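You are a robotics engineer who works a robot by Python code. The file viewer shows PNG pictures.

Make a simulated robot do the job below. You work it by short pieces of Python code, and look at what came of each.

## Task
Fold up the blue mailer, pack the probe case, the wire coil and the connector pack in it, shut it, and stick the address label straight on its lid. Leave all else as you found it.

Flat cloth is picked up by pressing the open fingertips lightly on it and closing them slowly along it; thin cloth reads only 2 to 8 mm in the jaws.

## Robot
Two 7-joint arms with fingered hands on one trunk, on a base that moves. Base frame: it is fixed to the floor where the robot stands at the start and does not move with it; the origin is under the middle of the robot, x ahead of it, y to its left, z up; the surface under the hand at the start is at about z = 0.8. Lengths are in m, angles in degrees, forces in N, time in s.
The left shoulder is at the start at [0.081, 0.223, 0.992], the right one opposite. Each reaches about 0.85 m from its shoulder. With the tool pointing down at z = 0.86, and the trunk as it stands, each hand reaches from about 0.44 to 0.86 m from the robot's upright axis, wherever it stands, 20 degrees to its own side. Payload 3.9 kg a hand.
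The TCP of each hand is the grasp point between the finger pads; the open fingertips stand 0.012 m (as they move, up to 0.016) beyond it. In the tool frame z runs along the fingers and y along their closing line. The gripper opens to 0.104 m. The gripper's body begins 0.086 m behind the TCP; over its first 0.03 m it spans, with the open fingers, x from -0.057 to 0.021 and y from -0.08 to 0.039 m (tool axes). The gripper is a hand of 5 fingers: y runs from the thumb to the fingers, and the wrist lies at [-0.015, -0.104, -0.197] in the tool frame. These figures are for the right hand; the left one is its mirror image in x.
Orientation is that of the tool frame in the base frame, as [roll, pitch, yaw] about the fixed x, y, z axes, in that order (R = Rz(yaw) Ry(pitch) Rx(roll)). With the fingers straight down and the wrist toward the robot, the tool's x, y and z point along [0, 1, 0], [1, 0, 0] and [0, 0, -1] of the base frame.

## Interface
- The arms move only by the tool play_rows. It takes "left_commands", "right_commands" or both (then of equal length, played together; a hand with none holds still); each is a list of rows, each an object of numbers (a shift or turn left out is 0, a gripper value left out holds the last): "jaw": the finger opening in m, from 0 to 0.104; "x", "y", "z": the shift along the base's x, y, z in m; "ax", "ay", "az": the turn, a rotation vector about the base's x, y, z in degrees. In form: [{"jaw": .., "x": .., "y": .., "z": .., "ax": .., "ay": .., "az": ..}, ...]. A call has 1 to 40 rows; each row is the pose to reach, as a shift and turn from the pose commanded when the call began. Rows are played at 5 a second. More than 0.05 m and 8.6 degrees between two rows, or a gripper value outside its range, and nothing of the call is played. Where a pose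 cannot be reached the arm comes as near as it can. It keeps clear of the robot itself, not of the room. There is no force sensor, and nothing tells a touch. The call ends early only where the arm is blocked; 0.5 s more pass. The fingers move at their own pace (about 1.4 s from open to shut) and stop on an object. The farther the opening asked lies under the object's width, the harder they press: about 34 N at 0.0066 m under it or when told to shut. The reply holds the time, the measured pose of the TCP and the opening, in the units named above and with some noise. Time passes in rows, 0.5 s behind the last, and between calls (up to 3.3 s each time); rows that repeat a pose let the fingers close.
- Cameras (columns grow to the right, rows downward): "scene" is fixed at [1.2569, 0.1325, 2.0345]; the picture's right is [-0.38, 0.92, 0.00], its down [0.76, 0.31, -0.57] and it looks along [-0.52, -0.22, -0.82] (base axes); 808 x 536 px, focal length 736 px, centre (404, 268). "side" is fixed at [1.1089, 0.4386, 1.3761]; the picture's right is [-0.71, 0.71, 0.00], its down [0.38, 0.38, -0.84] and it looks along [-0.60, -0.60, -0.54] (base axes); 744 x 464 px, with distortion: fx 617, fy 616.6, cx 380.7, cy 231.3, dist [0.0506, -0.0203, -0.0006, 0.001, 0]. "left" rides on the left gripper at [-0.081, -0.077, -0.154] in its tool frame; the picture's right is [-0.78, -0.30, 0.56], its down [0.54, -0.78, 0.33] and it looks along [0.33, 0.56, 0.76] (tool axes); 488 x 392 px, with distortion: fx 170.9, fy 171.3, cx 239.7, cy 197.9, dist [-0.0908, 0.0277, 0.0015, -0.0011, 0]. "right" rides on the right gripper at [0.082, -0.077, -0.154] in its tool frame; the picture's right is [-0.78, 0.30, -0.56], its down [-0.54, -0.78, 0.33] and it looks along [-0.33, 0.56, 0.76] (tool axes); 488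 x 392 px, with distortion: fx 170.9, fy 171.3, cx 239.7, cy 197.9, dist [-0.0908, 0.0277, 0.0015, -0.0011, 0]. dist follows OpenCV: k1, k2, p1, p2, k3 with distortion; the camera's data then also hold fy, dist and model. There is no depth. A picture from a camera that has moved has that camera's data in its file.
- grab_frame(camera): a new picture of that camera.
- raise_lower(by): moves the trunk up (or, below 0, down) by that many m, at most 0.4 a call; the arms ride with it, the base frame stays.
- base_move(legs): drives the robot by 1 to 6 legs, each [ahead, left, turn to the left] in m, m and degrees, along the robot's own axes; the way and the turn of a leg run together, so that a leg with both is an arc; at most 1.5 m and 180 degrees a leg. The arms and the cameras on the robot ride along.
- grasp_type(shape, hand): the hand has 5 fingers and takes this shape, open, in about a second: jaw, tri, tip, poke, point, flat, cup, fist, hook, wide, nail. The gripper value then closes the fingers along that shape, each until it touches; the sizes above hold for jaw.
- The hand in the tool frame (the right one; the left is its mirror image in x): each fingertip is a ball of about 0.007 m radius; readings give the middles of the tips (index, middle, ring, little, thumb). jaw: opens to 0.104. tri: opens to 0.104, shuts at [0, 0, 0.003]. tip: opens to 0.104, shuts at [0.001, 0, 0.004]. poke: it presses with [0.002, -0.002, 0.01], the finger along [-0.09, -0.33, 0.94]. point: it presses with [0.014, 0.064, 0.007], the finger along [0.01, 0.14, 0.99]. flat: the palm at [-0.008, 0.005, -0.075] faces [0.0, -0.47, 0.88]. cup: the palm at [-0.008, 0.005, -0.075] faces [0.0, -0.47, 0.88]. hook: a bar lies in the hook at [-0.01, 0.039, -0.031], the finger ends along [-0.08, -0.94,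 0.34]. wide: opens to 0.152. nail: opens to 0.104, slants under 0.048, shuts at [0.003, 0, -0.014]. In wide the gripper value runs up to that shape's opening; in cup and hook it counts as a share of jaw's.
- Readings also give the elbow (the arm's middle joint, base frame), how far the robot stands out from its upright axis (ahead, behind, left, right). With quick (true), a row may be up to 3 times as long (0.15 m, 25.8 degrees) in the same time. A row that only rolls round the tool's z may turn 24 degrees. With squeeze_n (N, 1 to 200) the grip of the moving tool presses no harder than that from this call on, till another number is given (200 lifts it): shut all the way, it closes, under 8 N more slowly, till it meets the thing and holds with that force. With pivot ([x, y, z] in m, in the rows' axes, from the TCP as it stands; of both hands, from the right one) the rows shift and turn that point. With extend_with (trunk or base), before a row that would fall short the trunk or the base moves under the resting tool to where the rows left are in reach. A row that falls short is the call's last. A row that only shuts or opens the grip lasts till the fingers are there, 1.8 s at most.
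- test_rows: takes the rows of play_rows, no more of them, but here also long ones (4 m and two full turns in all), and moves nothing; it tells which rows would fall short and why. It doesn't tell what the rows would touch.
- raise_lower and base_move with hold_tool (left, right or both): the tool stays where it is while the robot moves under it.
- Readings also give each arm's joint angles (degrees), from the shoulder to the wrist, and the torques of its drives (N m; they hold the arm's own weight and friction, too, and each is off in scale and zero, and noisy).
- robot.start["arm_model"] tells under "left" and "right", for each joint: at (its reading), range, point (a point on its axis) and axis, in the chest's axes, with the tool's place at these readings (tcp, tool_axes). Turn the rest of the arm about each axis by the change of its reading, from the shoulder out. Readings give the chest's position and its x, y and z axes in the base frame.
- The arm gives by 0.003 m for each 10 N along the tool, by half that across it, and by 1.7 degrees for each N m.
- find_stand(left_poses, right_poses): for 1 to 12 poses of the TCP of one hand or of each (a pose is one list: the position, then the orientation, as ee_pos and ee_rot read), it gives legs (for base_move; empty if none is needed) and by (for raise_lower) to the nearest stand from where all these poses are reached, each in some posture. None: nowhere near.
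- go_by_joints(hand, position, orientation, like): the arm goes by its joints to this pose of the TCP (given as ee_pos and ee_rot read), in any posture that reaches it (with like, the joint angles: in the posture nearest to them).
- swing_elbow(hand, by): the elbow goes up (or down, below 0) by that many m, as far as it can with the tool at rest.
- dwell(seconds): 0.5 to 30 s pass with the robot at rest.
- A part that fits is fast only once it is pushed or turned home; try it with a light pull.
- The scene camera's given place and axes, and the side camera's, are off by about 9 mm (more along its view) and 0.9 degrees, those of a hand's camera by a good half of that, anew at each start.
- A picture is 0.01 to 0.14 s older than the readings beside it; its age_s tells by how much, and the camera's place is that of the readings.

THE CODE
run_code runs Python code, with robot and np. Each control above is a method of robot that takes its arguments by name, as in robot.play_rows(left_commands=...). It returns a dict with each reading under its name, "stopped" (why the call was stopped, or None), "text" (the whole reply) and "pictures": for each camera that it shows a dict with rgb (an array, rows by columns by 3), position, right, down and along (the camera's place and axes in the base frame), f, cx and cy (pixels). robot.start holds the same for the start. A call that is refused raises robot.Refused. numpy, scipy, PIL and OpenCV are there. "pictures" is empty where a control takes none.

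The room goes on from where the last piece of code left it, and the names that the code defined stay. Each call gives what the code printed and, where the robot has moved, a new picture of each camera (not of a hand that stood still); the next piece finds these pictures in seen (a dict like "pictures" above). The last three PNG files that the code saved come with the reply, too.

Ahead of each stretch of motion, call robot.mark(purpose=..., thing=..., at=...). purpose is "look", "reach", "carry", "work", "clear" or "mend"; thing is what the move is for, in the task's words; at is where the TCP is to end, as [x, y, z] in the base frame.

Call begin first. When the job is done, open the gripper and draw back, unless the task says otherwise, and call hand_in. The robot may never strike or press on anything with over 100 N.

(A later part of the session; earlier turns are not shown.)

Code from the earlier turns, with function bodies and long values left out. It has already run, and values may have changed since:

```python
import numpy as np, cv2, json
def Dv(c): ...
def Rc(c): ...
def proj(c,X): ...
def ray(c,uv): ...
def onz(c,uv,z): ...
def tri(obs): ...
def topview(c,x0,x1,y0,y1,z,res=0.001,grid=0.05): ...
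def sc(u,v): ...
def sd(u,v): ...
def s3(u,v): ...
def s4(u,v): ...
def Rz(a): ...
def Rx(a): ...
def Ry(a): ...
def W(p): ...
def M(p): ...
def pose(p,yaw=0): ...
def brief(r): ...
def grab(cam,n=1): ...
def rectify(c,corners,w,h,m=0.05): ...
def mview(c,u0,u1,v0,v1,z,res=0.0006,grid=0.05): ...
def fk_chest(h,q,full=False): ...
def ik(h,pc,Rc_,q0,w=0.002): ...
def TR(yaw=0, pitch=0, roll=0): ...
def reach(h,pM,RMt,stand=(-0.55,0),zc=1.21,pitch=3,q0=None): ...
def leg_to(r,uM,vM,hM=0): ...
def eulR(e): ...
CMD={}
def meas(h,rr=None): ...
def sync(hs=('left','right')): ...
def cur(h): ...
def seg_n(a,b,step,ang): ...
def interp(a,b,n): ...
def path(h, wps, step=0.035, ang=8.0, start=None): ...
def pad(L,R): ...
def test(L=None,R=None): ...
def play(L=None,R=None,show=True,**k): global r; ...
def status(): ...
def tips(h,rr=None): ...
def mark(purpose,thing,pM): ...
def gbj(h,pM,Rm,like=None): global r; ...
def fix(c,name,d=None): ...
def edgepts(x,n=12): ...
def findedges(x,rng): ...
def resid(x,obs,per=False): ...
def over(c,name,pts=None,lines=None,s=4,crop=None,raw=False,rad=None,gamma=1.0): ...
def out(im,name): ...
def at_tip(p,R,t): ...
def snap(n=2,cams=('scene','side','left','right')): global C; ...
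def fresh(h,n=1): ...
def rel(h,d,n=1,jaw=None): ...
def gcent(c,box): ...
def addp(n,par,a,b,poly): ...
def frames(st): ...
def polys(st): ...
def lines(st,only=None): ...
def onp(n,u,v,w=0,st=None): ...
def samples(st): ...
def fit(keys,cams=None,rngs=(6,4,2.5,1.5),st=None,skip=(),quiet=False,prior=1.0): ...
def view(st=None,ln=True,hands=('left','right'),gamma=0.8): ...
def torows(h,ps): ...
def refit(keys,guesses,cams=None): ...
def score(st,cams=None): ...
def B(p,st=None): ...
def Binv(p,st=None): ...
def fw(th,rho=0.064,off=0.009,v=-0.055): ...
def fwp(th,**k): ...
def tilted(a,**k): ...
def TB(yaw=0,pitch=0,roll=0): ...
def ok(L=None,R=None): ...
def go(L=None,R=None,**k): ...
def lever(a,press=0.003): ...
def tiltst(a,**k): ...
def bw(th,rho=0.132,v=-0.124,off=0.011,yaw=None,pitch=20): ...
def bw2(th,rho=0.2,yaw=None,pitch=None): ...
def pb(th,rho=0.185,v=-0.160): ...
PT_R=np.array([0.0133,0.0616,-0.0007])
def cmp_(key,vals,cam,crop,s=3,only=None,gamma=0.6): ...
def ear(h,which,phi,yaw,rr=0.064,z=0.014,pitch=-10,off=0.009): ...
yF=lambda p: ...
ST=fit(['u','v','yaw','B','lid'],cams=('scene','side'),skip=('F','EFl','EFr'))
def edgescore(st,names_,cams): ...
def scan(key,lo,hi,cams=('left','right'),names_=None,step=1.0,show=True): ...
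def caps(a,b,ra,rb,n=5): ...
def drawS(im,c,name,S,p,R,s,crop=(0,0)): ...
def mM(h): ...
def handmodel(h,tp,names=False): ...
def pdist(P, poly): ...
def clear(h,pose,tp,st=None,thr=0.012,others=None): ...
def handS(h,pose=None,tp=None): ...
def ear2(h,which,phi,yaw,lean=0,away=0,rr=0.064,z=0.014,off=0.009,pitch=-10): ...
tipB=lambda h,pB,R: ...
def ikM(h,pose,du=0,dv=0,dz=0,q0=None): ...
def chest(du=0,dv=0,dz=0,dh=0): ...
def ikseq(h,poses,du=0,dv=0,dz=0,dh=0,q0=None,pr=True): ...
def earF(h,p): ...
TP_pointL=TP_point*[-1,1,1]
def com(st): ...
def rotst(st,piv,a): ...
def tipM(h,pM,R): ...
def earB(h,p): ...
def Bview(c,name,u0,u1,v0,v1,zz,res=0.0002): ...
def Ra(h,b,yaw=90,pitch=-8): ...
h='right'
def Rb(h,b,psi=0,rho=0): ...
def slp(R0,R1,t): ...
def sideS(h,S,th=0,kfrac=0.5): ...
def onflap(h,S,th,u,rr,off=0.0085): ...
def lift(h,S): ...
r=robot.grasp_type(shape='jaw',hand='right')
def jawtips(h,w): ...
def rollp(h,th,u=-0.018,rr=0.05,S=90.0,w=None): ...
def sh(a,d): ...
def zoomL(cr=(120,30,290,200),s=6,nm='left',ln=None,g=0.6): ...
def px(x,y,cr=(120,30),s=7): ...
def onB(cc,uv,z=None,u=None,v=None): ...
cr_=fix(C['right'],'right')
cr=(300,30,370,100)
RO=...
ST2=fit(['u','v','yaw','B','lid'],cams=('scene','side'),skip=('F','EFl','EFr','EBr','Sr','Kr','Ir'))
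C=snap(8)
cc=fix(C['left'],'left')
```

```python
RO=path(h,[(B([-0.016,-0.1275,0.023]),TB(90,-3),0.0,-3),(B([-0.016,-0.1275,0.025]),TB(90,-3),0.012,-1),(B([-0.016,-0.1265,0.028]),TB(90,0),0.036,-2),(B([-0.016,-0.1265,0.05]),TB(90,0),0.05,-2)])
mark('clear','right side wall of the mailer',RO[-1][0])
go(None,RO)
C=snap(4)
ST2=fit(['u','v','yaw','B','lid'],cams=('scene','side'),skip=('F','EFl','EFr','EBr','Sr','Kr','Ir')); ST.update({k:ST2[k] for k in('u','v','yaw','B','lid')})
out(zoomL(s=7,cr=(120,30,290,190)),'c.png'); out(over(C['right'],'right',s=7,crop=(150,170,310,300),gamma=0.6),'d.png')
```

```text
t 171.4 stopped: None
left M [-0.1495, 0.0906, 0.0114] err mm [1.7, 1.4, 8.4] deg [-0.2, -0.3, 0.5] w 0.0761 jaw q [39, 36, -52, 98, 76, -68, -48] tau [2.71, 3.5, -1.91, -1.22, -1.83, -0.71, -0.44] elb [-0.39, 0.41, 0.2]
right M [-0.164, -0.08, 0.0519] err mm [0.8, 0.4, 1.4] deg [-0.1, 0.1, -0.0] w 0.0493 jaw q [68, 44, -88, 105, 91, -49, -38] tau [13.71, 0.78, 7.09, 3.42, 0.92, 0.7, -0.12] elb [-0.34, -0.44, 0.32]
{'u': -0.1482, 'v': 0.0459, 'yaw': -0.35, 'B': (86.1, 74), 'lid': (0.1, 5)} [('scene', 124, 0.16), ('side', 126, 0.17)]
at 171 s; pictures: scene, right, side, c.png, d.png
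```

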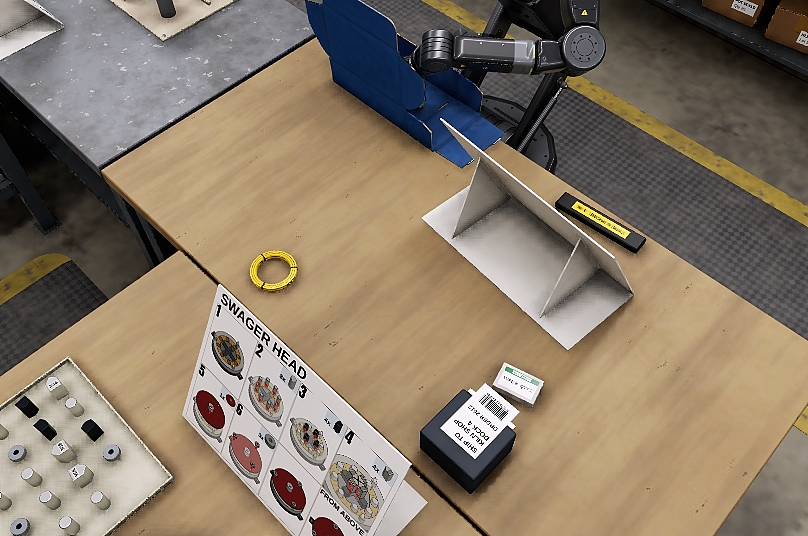

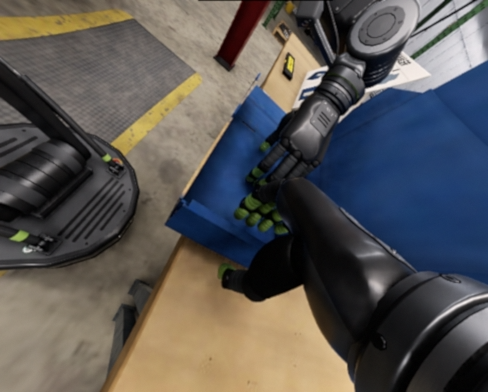

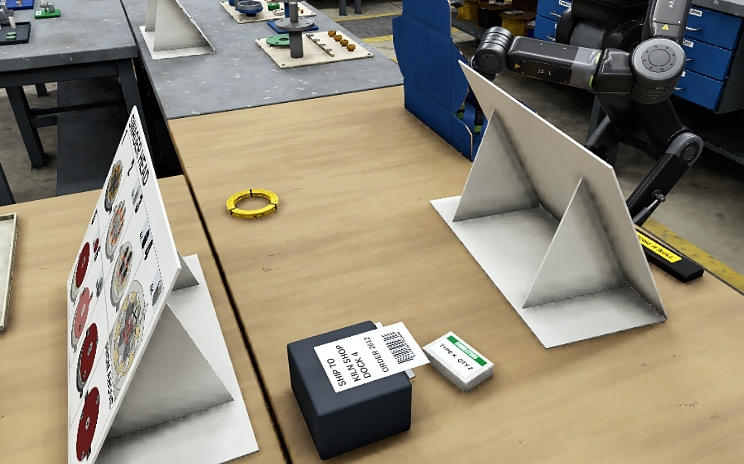

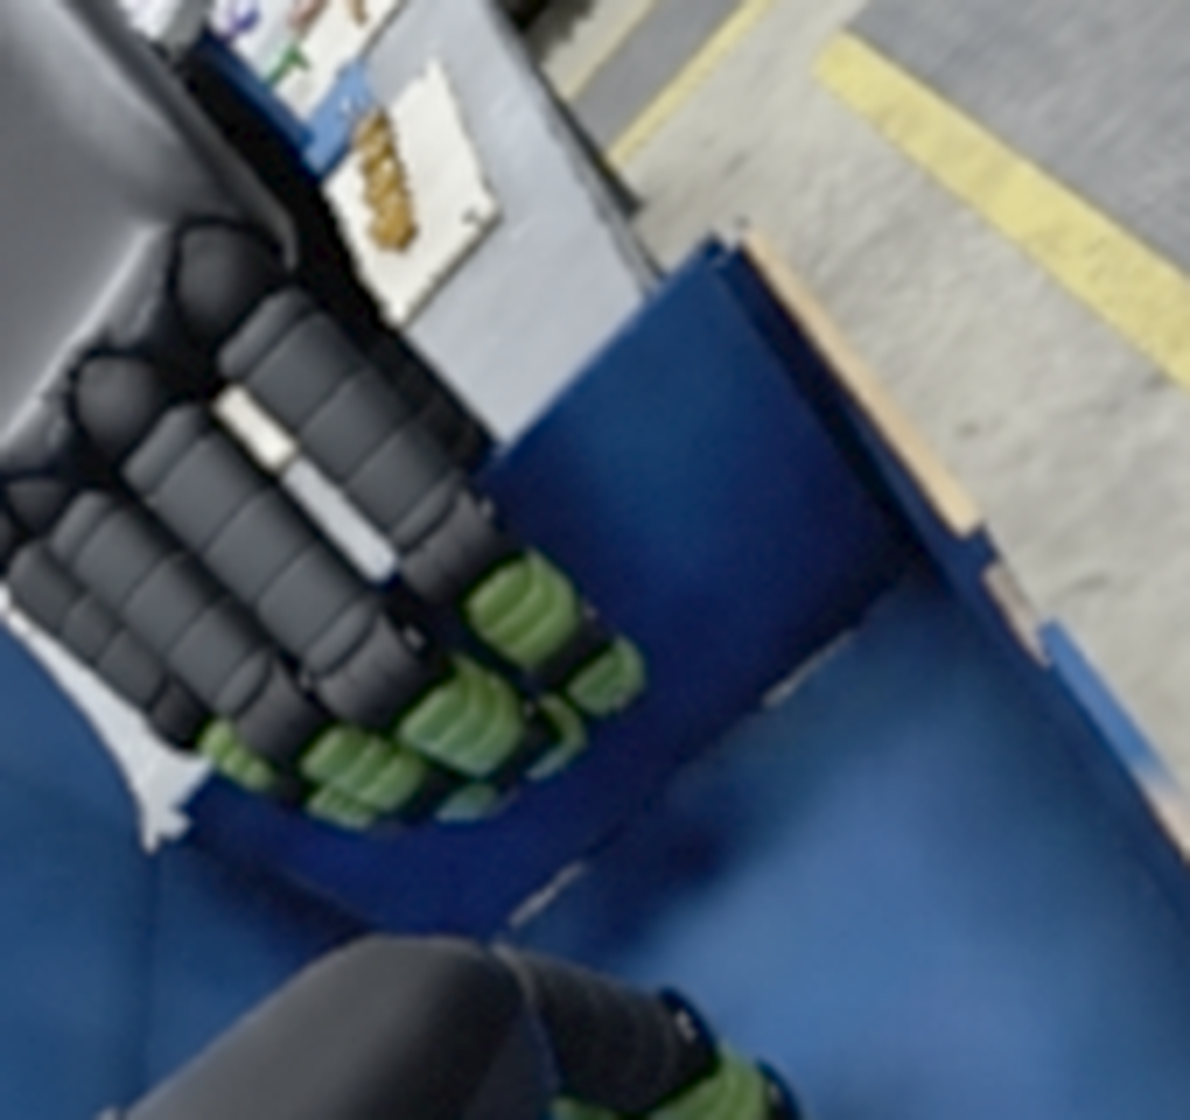

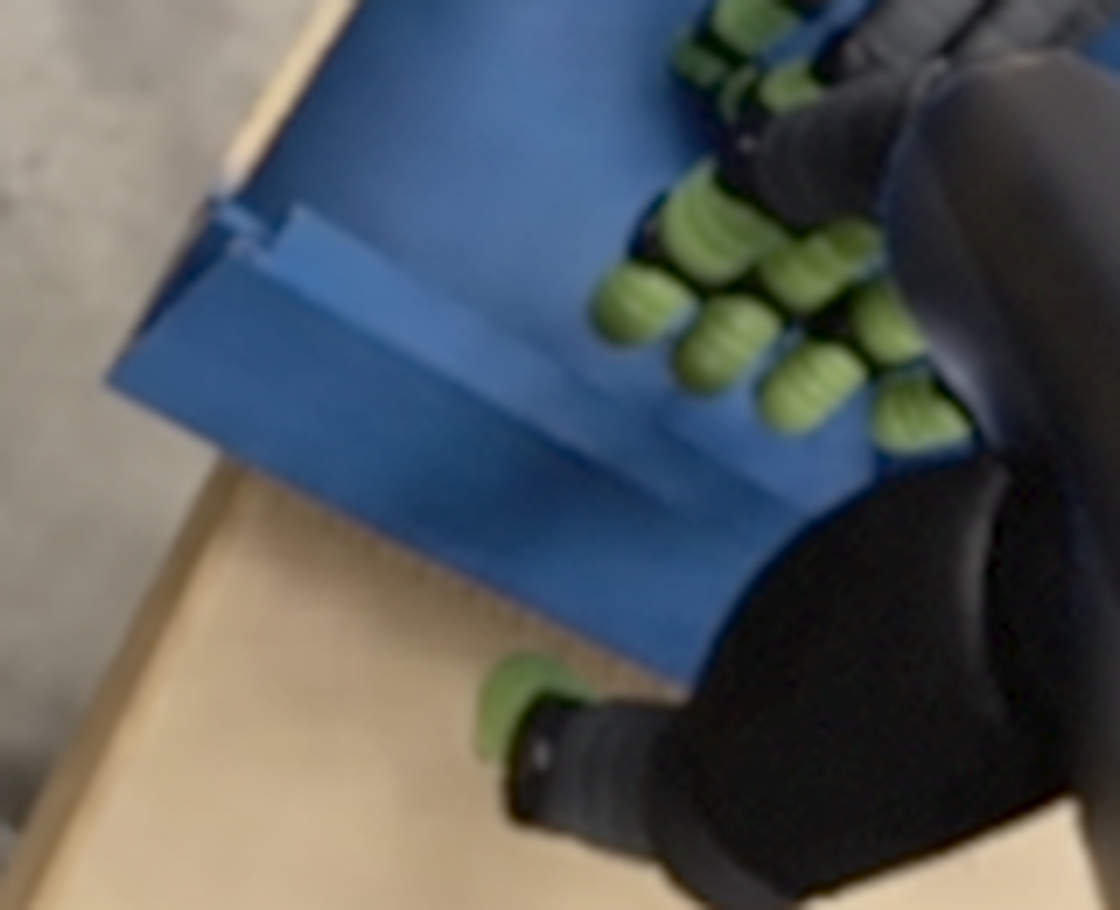

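```python
ST.update(sideS('right',90,180)); ST.update(EFr=90,EBr=90)
cs,cd=fix(C['scene'],'scene'),fix(C['side'],'side')
X,e=tri([(cs,(441.5,119)),(cd,(459.5,61))]); print('card top right',np.round(M(X),3),e)
X2,e=tri([(cs,(609,248)),(cd,(612,167))]); print('card top left?',np.round(M(X2),3),e)
print('foot',[np.round(M(np.ravel(onz(cs,p,0.802))),3) for p in((422,217),(569,349),(634,296))])
cT0=M(X); cB0=np.array([-0.097,0.385,0.0]); cB1=np.array([-0.06,0.81,0.0]); cT1=cT0+(cB1-cB0)
CARD=np.array([np.r_[(cB0*(1-a)+cB1*a)*(1-b)+(cT0*(1-a)+cT1*a)*b,0.003] for a in np.linspace(0,1,45) for b in np.linspace(0,1,35)])
def earB(h,p):
    y=np.interp(p,[0,60,90,133],[72,86,88,80]); ln=np.interp(p,[0,60,100,133],[5,10,8,10]); aw=np.interp(p,[0,60,100,133],[3,6,10,9])
    return ear2(h,'B',p,y,ln,aw)
h='left'
HR=(B([0.0,-0.046,0.0115-0.0095]),TB(90),0.096); RS=handS('right',(HR[0]+[0,0,0.009],HR[1]),jawtips('right',0.096))
print('hold',clear('right',(HR[0]+[0,0,0.009],HR[1]),jawtips('right',0.096),thr=0.02))
def mind(h,a,tp,Q):
    S=handS(h,a,tp); return (np.linalg.norm(S[:,None,:3]-Q[None,:,:3],axis=2)-Q[:,3]-S[:,3:4]).min()
e0=earB(h,-10); R_=e0[1]
X0=tipB(h,[0.01,0.215,0.024],TB(-80,-7))
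A=path(h,[tipB(h,[0.055,0.224,0.018],R_),tipB(h,[0.098,0.222,0.016],R_),tipB(h,[0.109,0.208,0.014],R_),e0],step=0.046,start=X0)
for a in A: print(np.round(Binv(a[0]+a[1]@(PT_R*[-1,1,1])),3),clear(h,a,TP_pointL),'card %.3f'%mind(h,a,TP_pointL,CARD))
for p in(0,15,30,60,90,105,120,135): a=earB(h,p); print(p,clear(h,a,TP_pointL,{**ST,'EBl':p},others={'R':RS}),'card %.3f'%mind(h,a,TP_pointL,CARD))
o=ikseq(h,A+[earB(h,p) for p in(0,30,60,90,135)])
```

```text
card top right [0.052 0.378 0.263] [array([ 0., -0.]), array([-0.,  0.])]
card top left? [0.071 0.772 0.25 ] [array([ 0.5, -0.2]), array([-0.8,  0.3])]
foot [array([ 0.09 ,  0.37 , -0.001]), array([ 0.128,  0.789, -0.001]), array([-0.057,  0.809, -0.001])]
hold ['base:iT -0', 'EFr:t1 17', 'EBr:t1 18', 'Sr:t1 18', 'Kr:t1 19', 'Ir:t1 9']
[0.032 0.219 0.021] [] card 0.041
[0.055 0.224 0.018] ['Il:iT 11'] card 0.019
[0.098 0.222 0.016] [] card -0.002
[0.109 0.208 0.014] [] card -0.005
[0.101 0.19  0.014] ['EBl:tT 2'] card 0.010
0 ['EBl:i1 -3', 'Sl:iT 9'] card 0.018
15 ['EBl:iT -2', 'Sl:iT 7'] card 0.023
30 ['EBl:iT -2', 'Sl:iT 7'] card 0.034
60 ['EBl:iT -2', 'Sl:iT 7'] card 0.065
90 ['base:iT 8', 'EBl:iT -1', 'Sl:iT 7'] card 0.096
105 ['base:iT 7', 'EBl:iT -1', 'Sl:iT 10'] card 0.117
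120 ['base:iT 7', 'EBl:iT -1'] card 0.141
135 ['base:iT 7', 'EBl:iT -1'] card 0.162
left max err 0 mm 0.0 deg qmin [33, 42, -45, 63, 63, -79, -74] qmax [50, 55, -40, 106, 93, -65, -43]
at 171 s; pictures: none, as the robot has not moved
```

```python
ST0=dict(ST); SN={**ST,'v':ST['v']-0.11}
ST.update(SN); e0=earB(h,-10); R_=e0[1]; X0=tipB(h,[0.01,0.215,0.024],TB(-80,-7))
for q in([0.055,0.224,0.018],[0.098,0.222,0.016],[0.109,0.208,0.014]): print('card %.3f'%mind(h,tipB(h,q,R_),TP_pointL,CARD))
ST.update(ST0)
g=B([-0.016,-0.128,0.046]); 
RA=path('right',[(g,TB(90,0),0.03,-1),(g,None,0.003,-2),(g,None,None,-1),(g+[0,-0.02,0],None,None,-1),(g+[0,-0.095,0],None,None,-2),(g+[0,-0.11,0],None,None,-1)])
l0=cur('left')
LA=path('left',[(l0[0]+[0,0,0.018],None,None,-3),(X0[0],X0[1],0.104,-5)])
for i,a in enumerate(LA[2:]):
    st={**ST,'v':ST['v']+(RA[i+2][0][1]-g[1])}; print(clear('left',a,jawtips('left',a[2]),st))
mark('carry','blue mailer (away from the card stand)',RA[-1][0])
go(LA,RA,squeeze_n=15)
C=snap(3); ST.update(SN)
ST.update(fit(['u','v','yaw','B','lid'],cams=('scene','side'),skip=('F','EFl','EFr','EBr','Sr','Kr','Ir'))); view()
```

```text
card 0.085
card 0.057
card 0.061
['base:iT 10']
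['base:mT 10']
['base:mT 11']
['base:iT 12']
[]
[]
t 174.3 stopped: None
left M [-0.1366, 0.2136, 0.0282] err mm [-2.5, 0.2, -3.1] deg [-0.0, 0.1, -0.2] w 0.1028 jaw q [38, 49, -46, 100, 79, -71, -46] tau [9.22, 3.98, 5.67, 3.02, 0.54, 0.37, -0.01] elb [-0.42, 0.46, 0.24]
right M [-0.1645, -0.19, 0.0478] err mm [0.5, 2.0, 1.3] deg [0.0, -0.0, -0.1] w 0.0054 jaw q [64, 59, -83, 104, 103, -52, -58] tau [13.14, 1.9, 7.37, 3.44, 1.0, 0.52, -0.11] elb [-0.41, -0.49, 0.32]
{'u': -0.1388, 'v': -0.0656, 'yaw': -5.25, 'B': (85.7, 72), 'lid': (0.7, 5)} [('scene', 108, 0.14), ('side', 137, 0.16)]
at 174 s; pictures: scene, right, left, side, a.png, b.png, c.png
```

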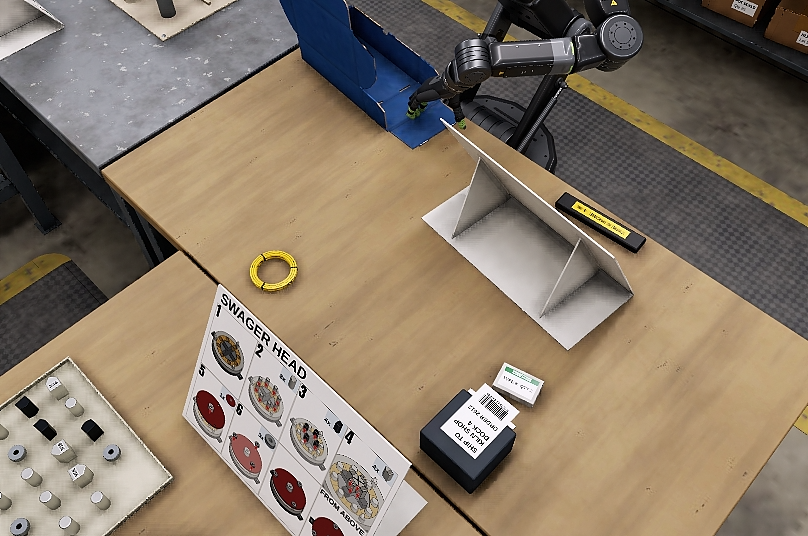

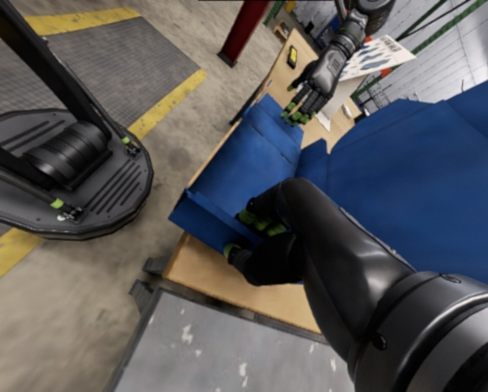

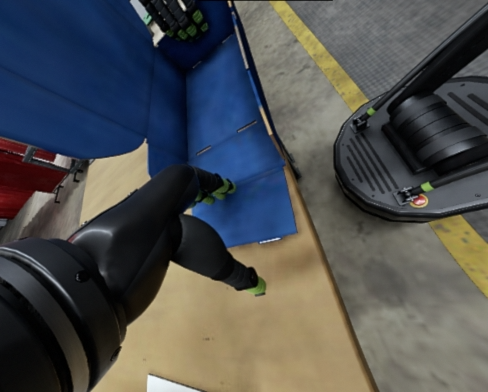

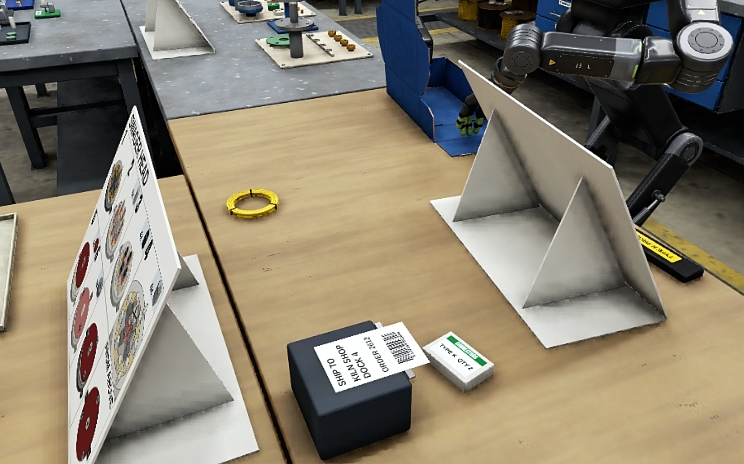

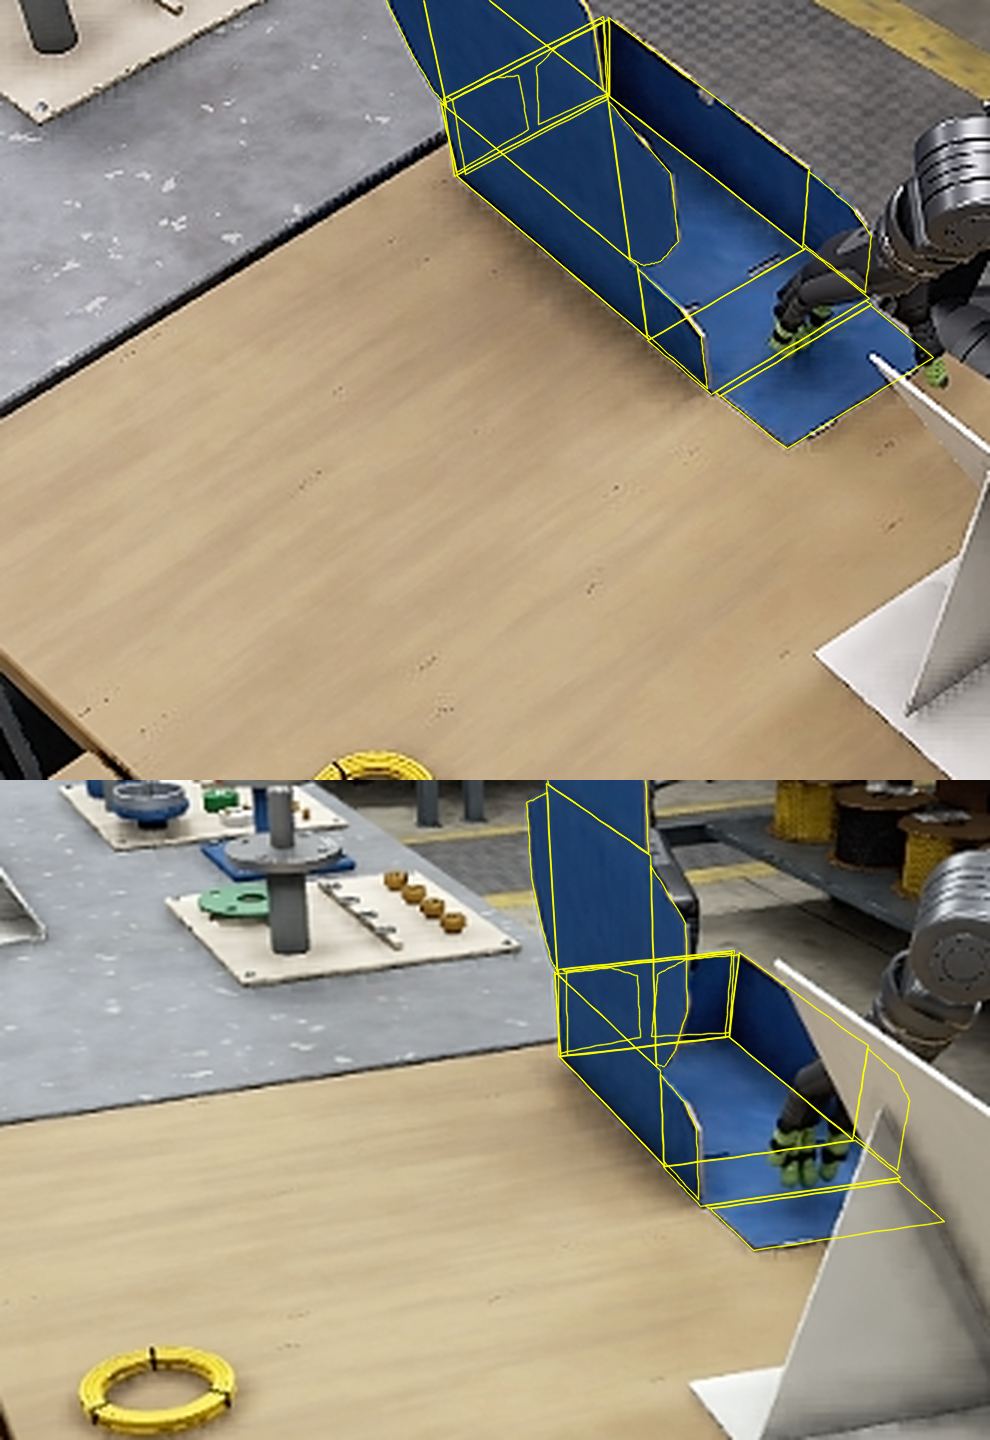

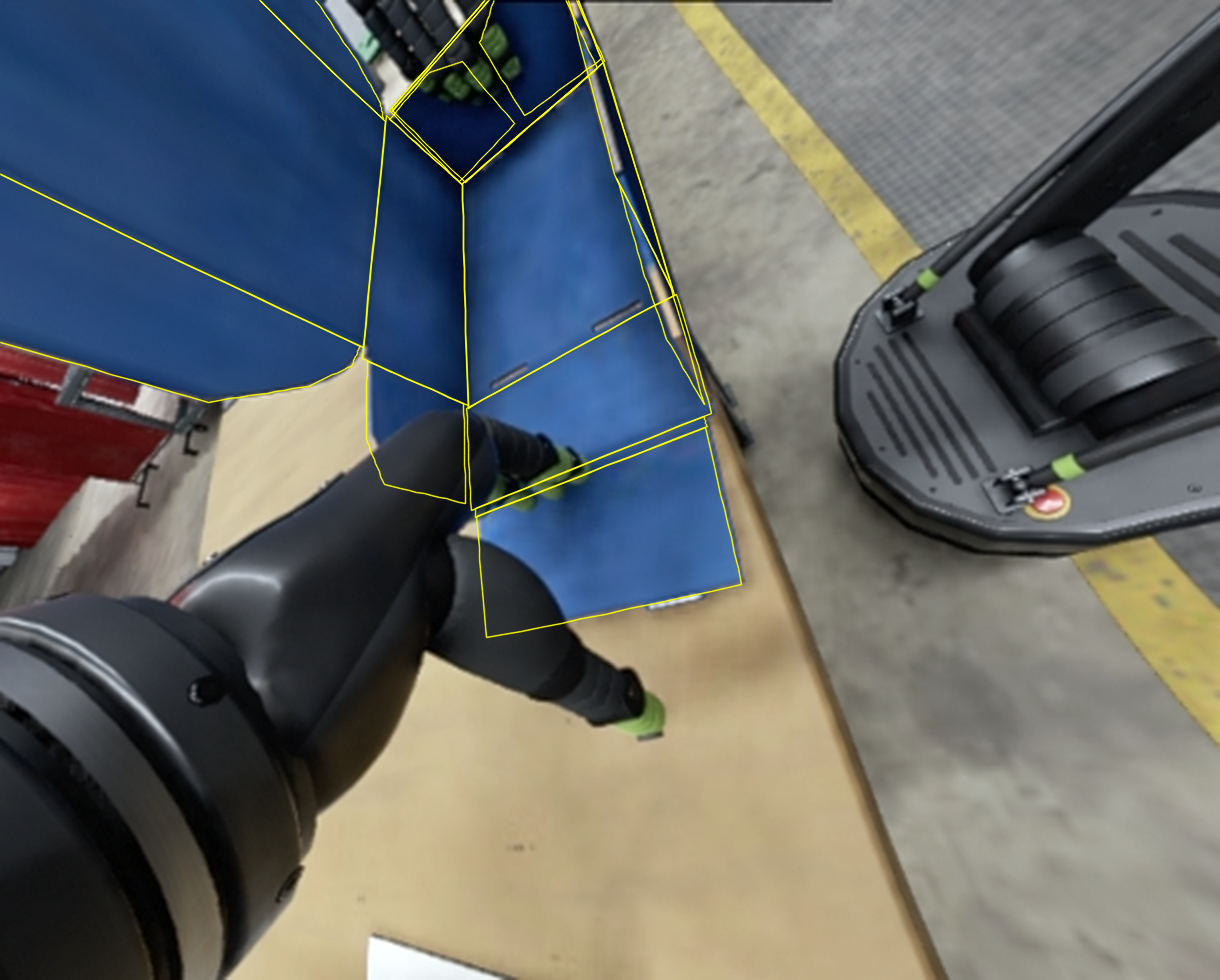

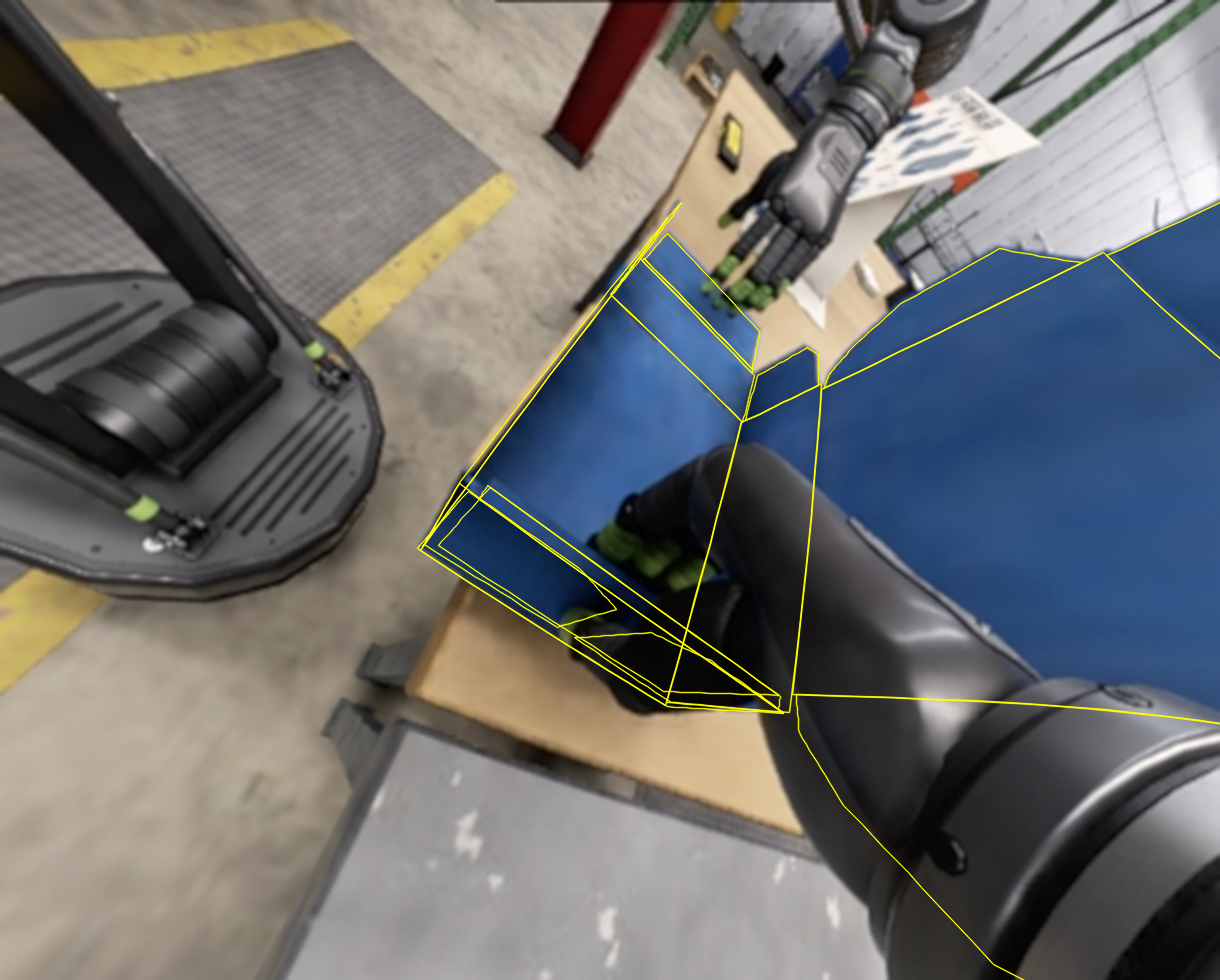

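```python
c0=cur('right'); gB=Binv(c0[0]); SN=rotst(ST,gB*[1,1,0],6.3); print(SN['u'],SN['v'],SN['yaw'])
R1=Rz(6.3)@c0[1]
ST.update(SN)
HR=(B([0.0,-0.044,0.0115-0.0095]),TB(90),0.096)
RA=path('right',[(c0[0],R1,None,-2),(c0[0],R1,0.03,-1),(B([-0.014,-0.126,0.07]),TB(90),0.04,-1),(B([-0.012,-0.118,0.102]),None,0.055,-1),(B([-0.004,-0.07,0.102]),None,0.07,-1),(B([0,-0.046,0.08]),None,0.085,-1),(HR[0]+[0,0,0.014],None,0.096,-2),(*HR,-3)])
for a in RA[2:-2]: print(np.round(Binv(a[0]),3),clear('right',a,jawtips('right',a[2])))
print(clear('left',mM('left'),r['left_fingertips'],thr=0.03))
mark('work','floor of the mailer (hold it down)',HR[0])
go(None,RA)
C=snap(3)
ST.update(fit(['u','v','yaw','B','lid'],cams=('scene','side'),skip=('F','EFl','EFr','EBr','Sr','Kr','Ir'))); scan('F',78,95,cams=('left','scene','right')); view()
```

```text
-0.15285089097788707 -0.06354025129129814 1.048016906712684
[-0.014 -0.128  0.046] ['Sr:tT 11', 'Ir:iT 8']
[-0.014 -0.126  0.07 ] []
[-0.012 -0.118  0.102] []
[-0.008 -0.094  0.102] ['Kr:tT 11']
[-0.004 -0.07   0.102] []
[-0.    -0.046  0.08 ] []
[ 0.    -0.045  0.048] []
[-0.    -0.044  0.016] ['base:iT 5', 'Ir:t1 11']
[-0.    -0.044  0.011] ['base:iT 0', 'Ir:t1 11']
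['EBl:lT 16', 'Sl:mT 13', 'Kl:mT 11', 'Il:mT 10']
t 178.5 stopped: None
left M [-0.1372, 0.213, 0.0294] err mm [-3.2, -0.4, -1.9] deg [0.1, -0.3, -0.2] w 0.1028 jaw q [38, 49, -46, 101, 79, -71, -46] tau [9.72, 4.09, 5.35, 2.95, 0.61, 0.36, -0.04] elb [-0.42, 0.47, 0.24]
right M [-0.1492, -0.1062, 0.0088] err mm [2.9, 1.4, 6.3] deg [0.9, -0.2, -0.3] w 0.0942 jaw q [64, 45, -87, 97, 97, -47, -52] tau [9.41, 1.8, 2.71, -0.05, -0.78, 0.02, -0.27] elb [-0.35, -0.44, 0.29]
{'u': -0.1389, 'v': -0.0662, 'yaw': -4.98, 'B': (85.8, 67), 'lid': (0.6, 7)} [('scene', 96, 0.14), ('side', 138, 0.16)]
F 87.0 score 148.3 median 124.3
at 178 s; pictures: scene, right, side, a.png, b.png, c.png
```

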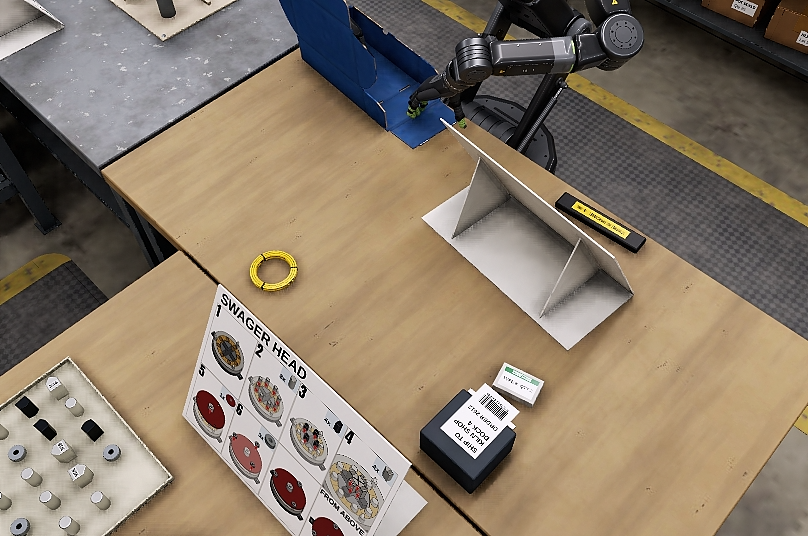

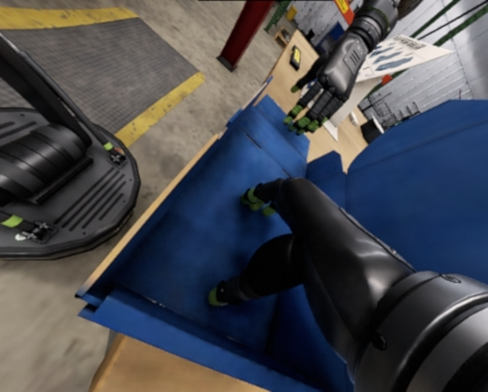

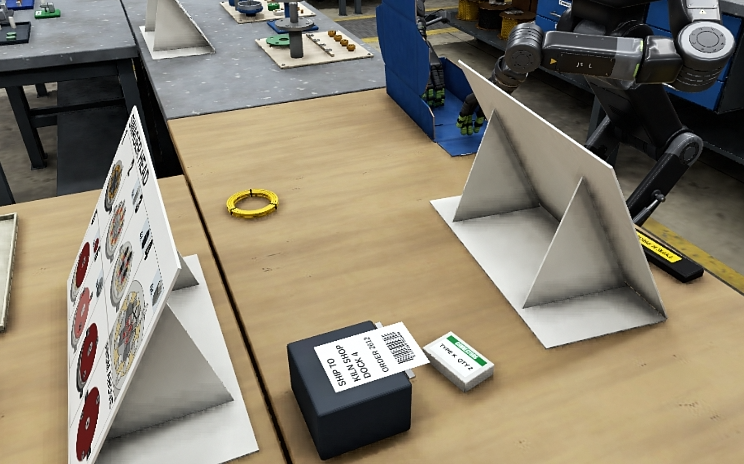

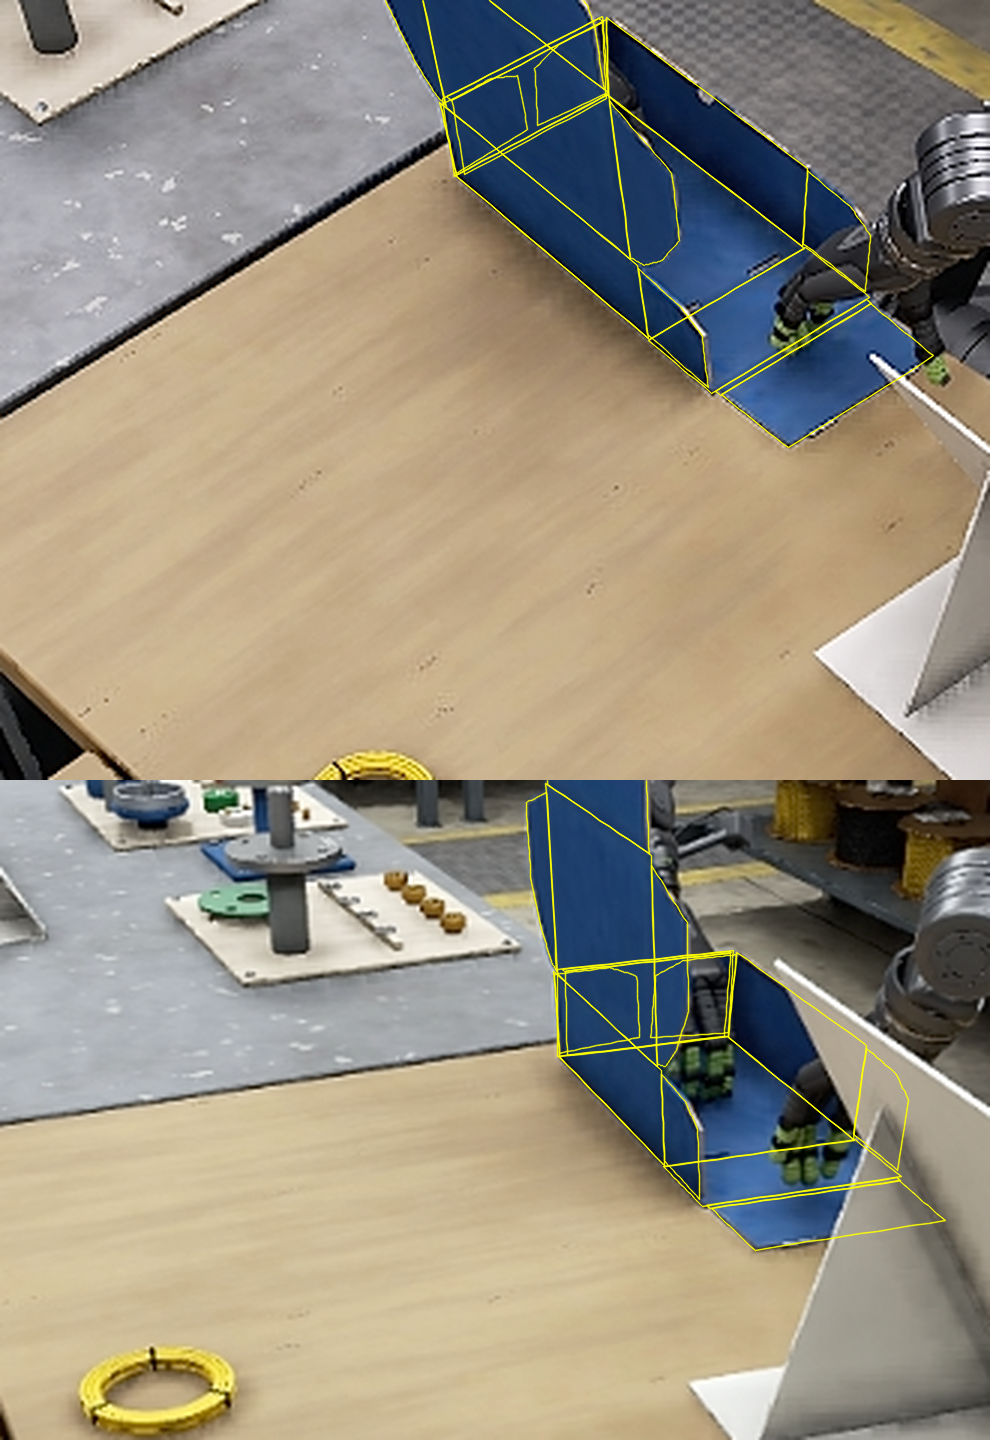

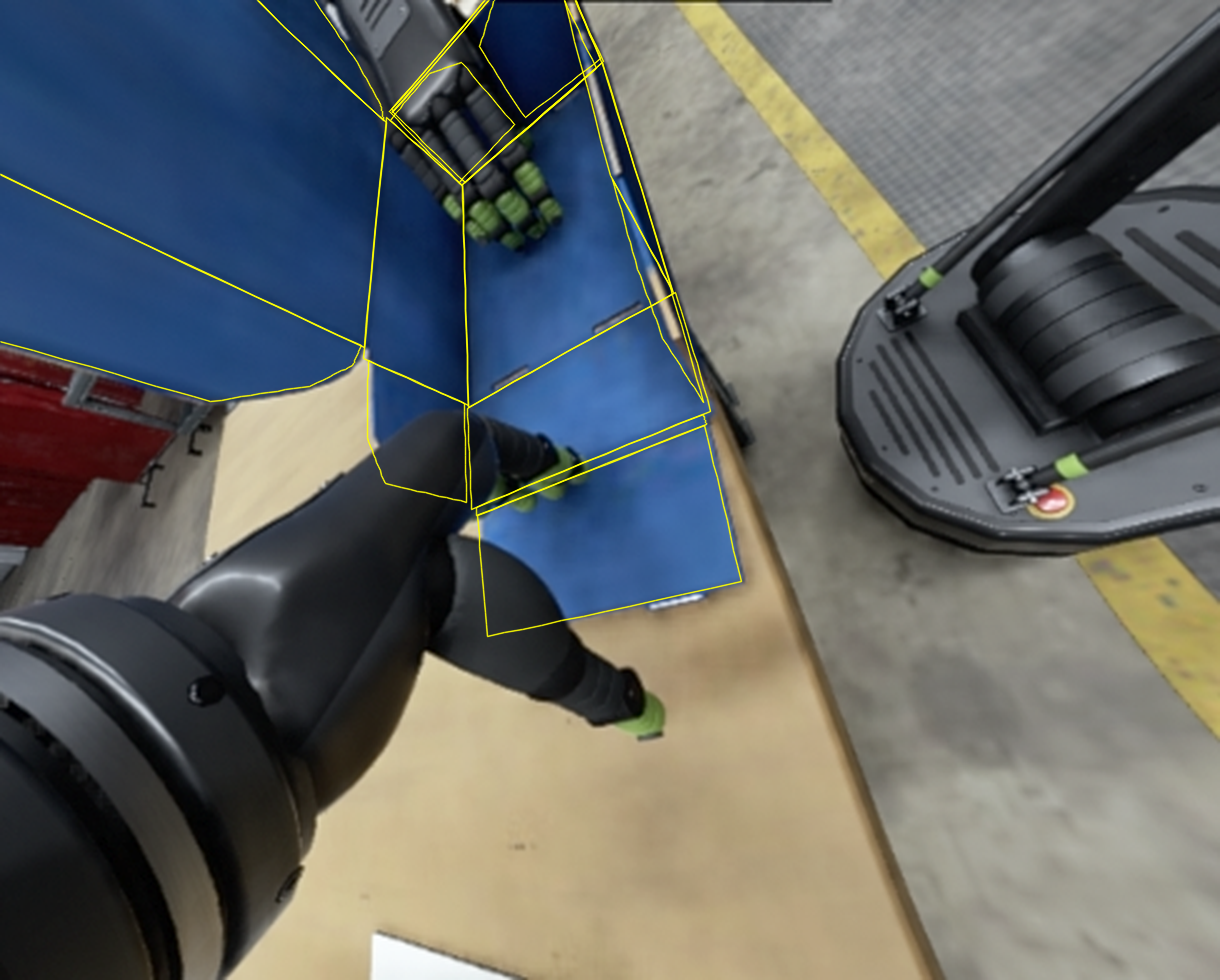

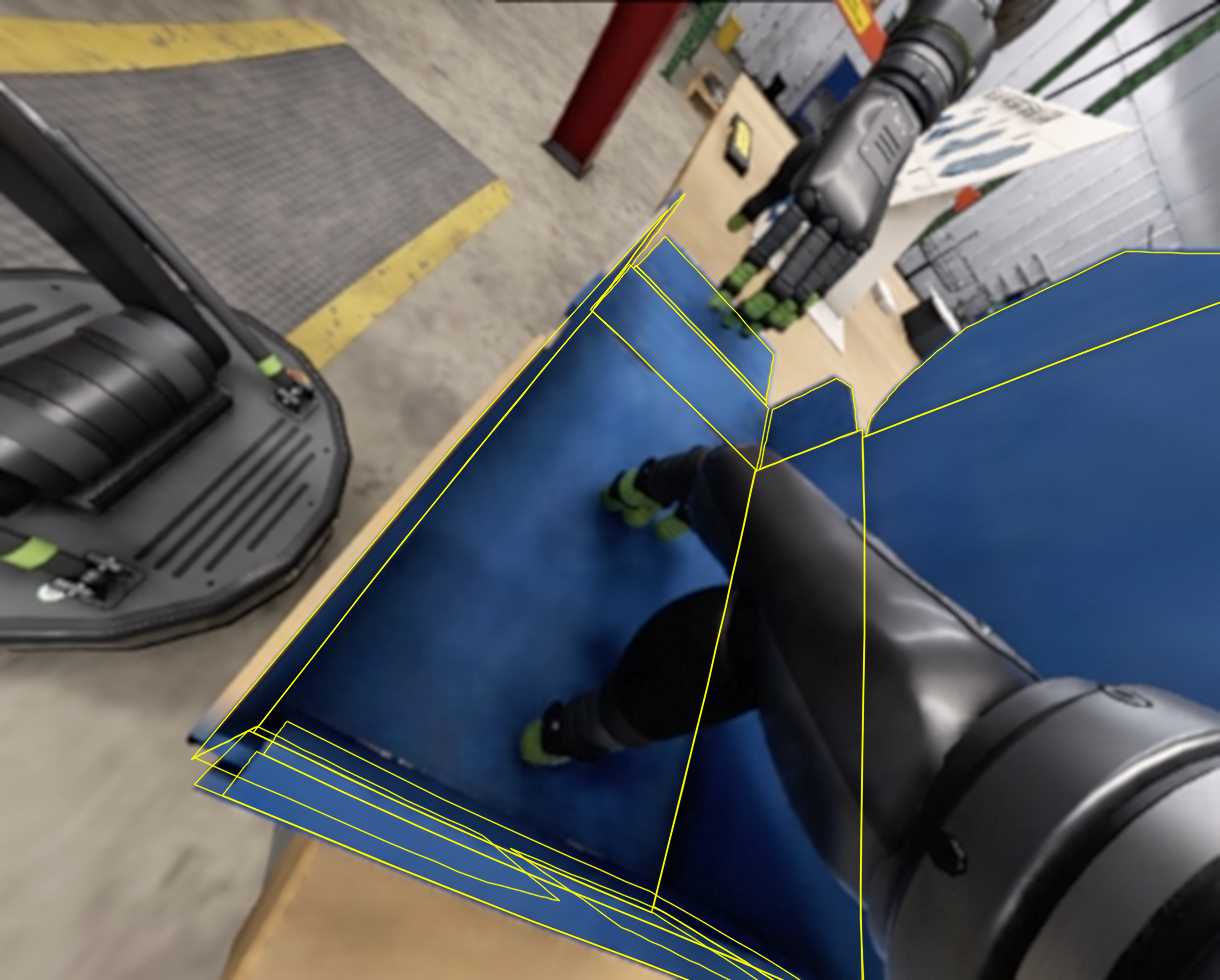

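```python
h='left'; PT_L=PT_R*[-1,1,1]
mark('reach','back-left ear of the mailer',earB(h,-10)[0])
r=robot.grasp_type(shape='point',hand='left'); sync(['left']); CMD['left'][2]=np.nan
def earB(h,p):
    y=np.interp(p,[0,60,90,133],[80,88,88,80]); ln=np.interp(p,[0,60,100,133],[5,10,8,10]); aw=np.interp(p,[0,60,100,133],[3,6,10,9])
    return ear2(h,'B',p,y,ln,aw)
e0=earB(h,-10); R_=e0[1]
A=path(h,[tipB(h,[0.045,0.224,0.018],R_),tipB(h,[0.096,0.223,0.016],R_),tipB(h,[0.106,0.208,0.014],R_),e0],step=0.046)
for a in A: print(np.round(Binv(a[0]+a[1]@PT_L),3),clear(h,a,TP_pointL),'card %.3f'%mind(h,a,TP_pointL,CARD))
ST0=dict(ST); SN=rotst(ST,[0.02,-0.08,0],6.0); print(SN['u'],SN['v'],SN['yaw'])
ST.update(SN); e1=earB(h,1); ST.update(ST0)
P=path(h,[(*e1,-4)],start=A[-1])
c0=cur('right'); RA=path('right',[(c0[0]+[0,0,0.014],None,None,-3)])
go(A+P,RA)
C=snap(3); ST.update(SN)
ST.update(fit(['u','v','yaw','B','lid'],cams=('scene','side'),skip=('F','EFl','EFr','EBr','Sr','Kr','Ir')))
```

```text
[0.012 0.22  0.02 ] [] card 0.093
[0.045 0.224 0.018] ['Il:iT 11'] card 0.059
[0.07  0.224 0.017] ['Kl:iT 12', 'Il:iT 10'] card 0.048
[0.096 0.223 0.016] ['EBl:iT 12'] card 0.043
[0.106 0.208 0.014] ['EBl:iT 12'] card 0.057
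[0.101 0.19  0.014] ['EBl:tT 5'] card 0.075
-0.1473159371226508 -0.06796798714460148 1.0164315724388162
t 182.6 stopped: None
left M [-0.0572, 0.1907, 0.0189] err mm [2.2, 1.6, 0.1] deg [0.1, 0.1, 0.1] w 0.0 point q [49, 36, -49, 77, 82, -75, -54] tau [11.92, 2.24, 4.88, 4.1, 0.63, 0.27, 0.05] elb [-0.36, 0.41, 0.23]
right M [-0.1511, -0.1042, 0.0183] err mm [0.9, 3.3, 1.8] deg [-0.1, -0.0, 0.0] w 0.0952 jaw q [65, 45, -87, 99, 95, -48, -49] tau [14.2, 0.14, 7.06, 3.18, 0.96, 0.48, -0.16] elb [-0.35, -0.44, 0.3]
{'u': -0.1465, 'v': -0.0661, 'yaw': -0.37, 'B': (86.6, 64), 'lid': (-0.3, 3)} [('scene', 83, 0.14), ('side', 114, 0.17)]
at 183 s; pictures: scene, right, left, side
```

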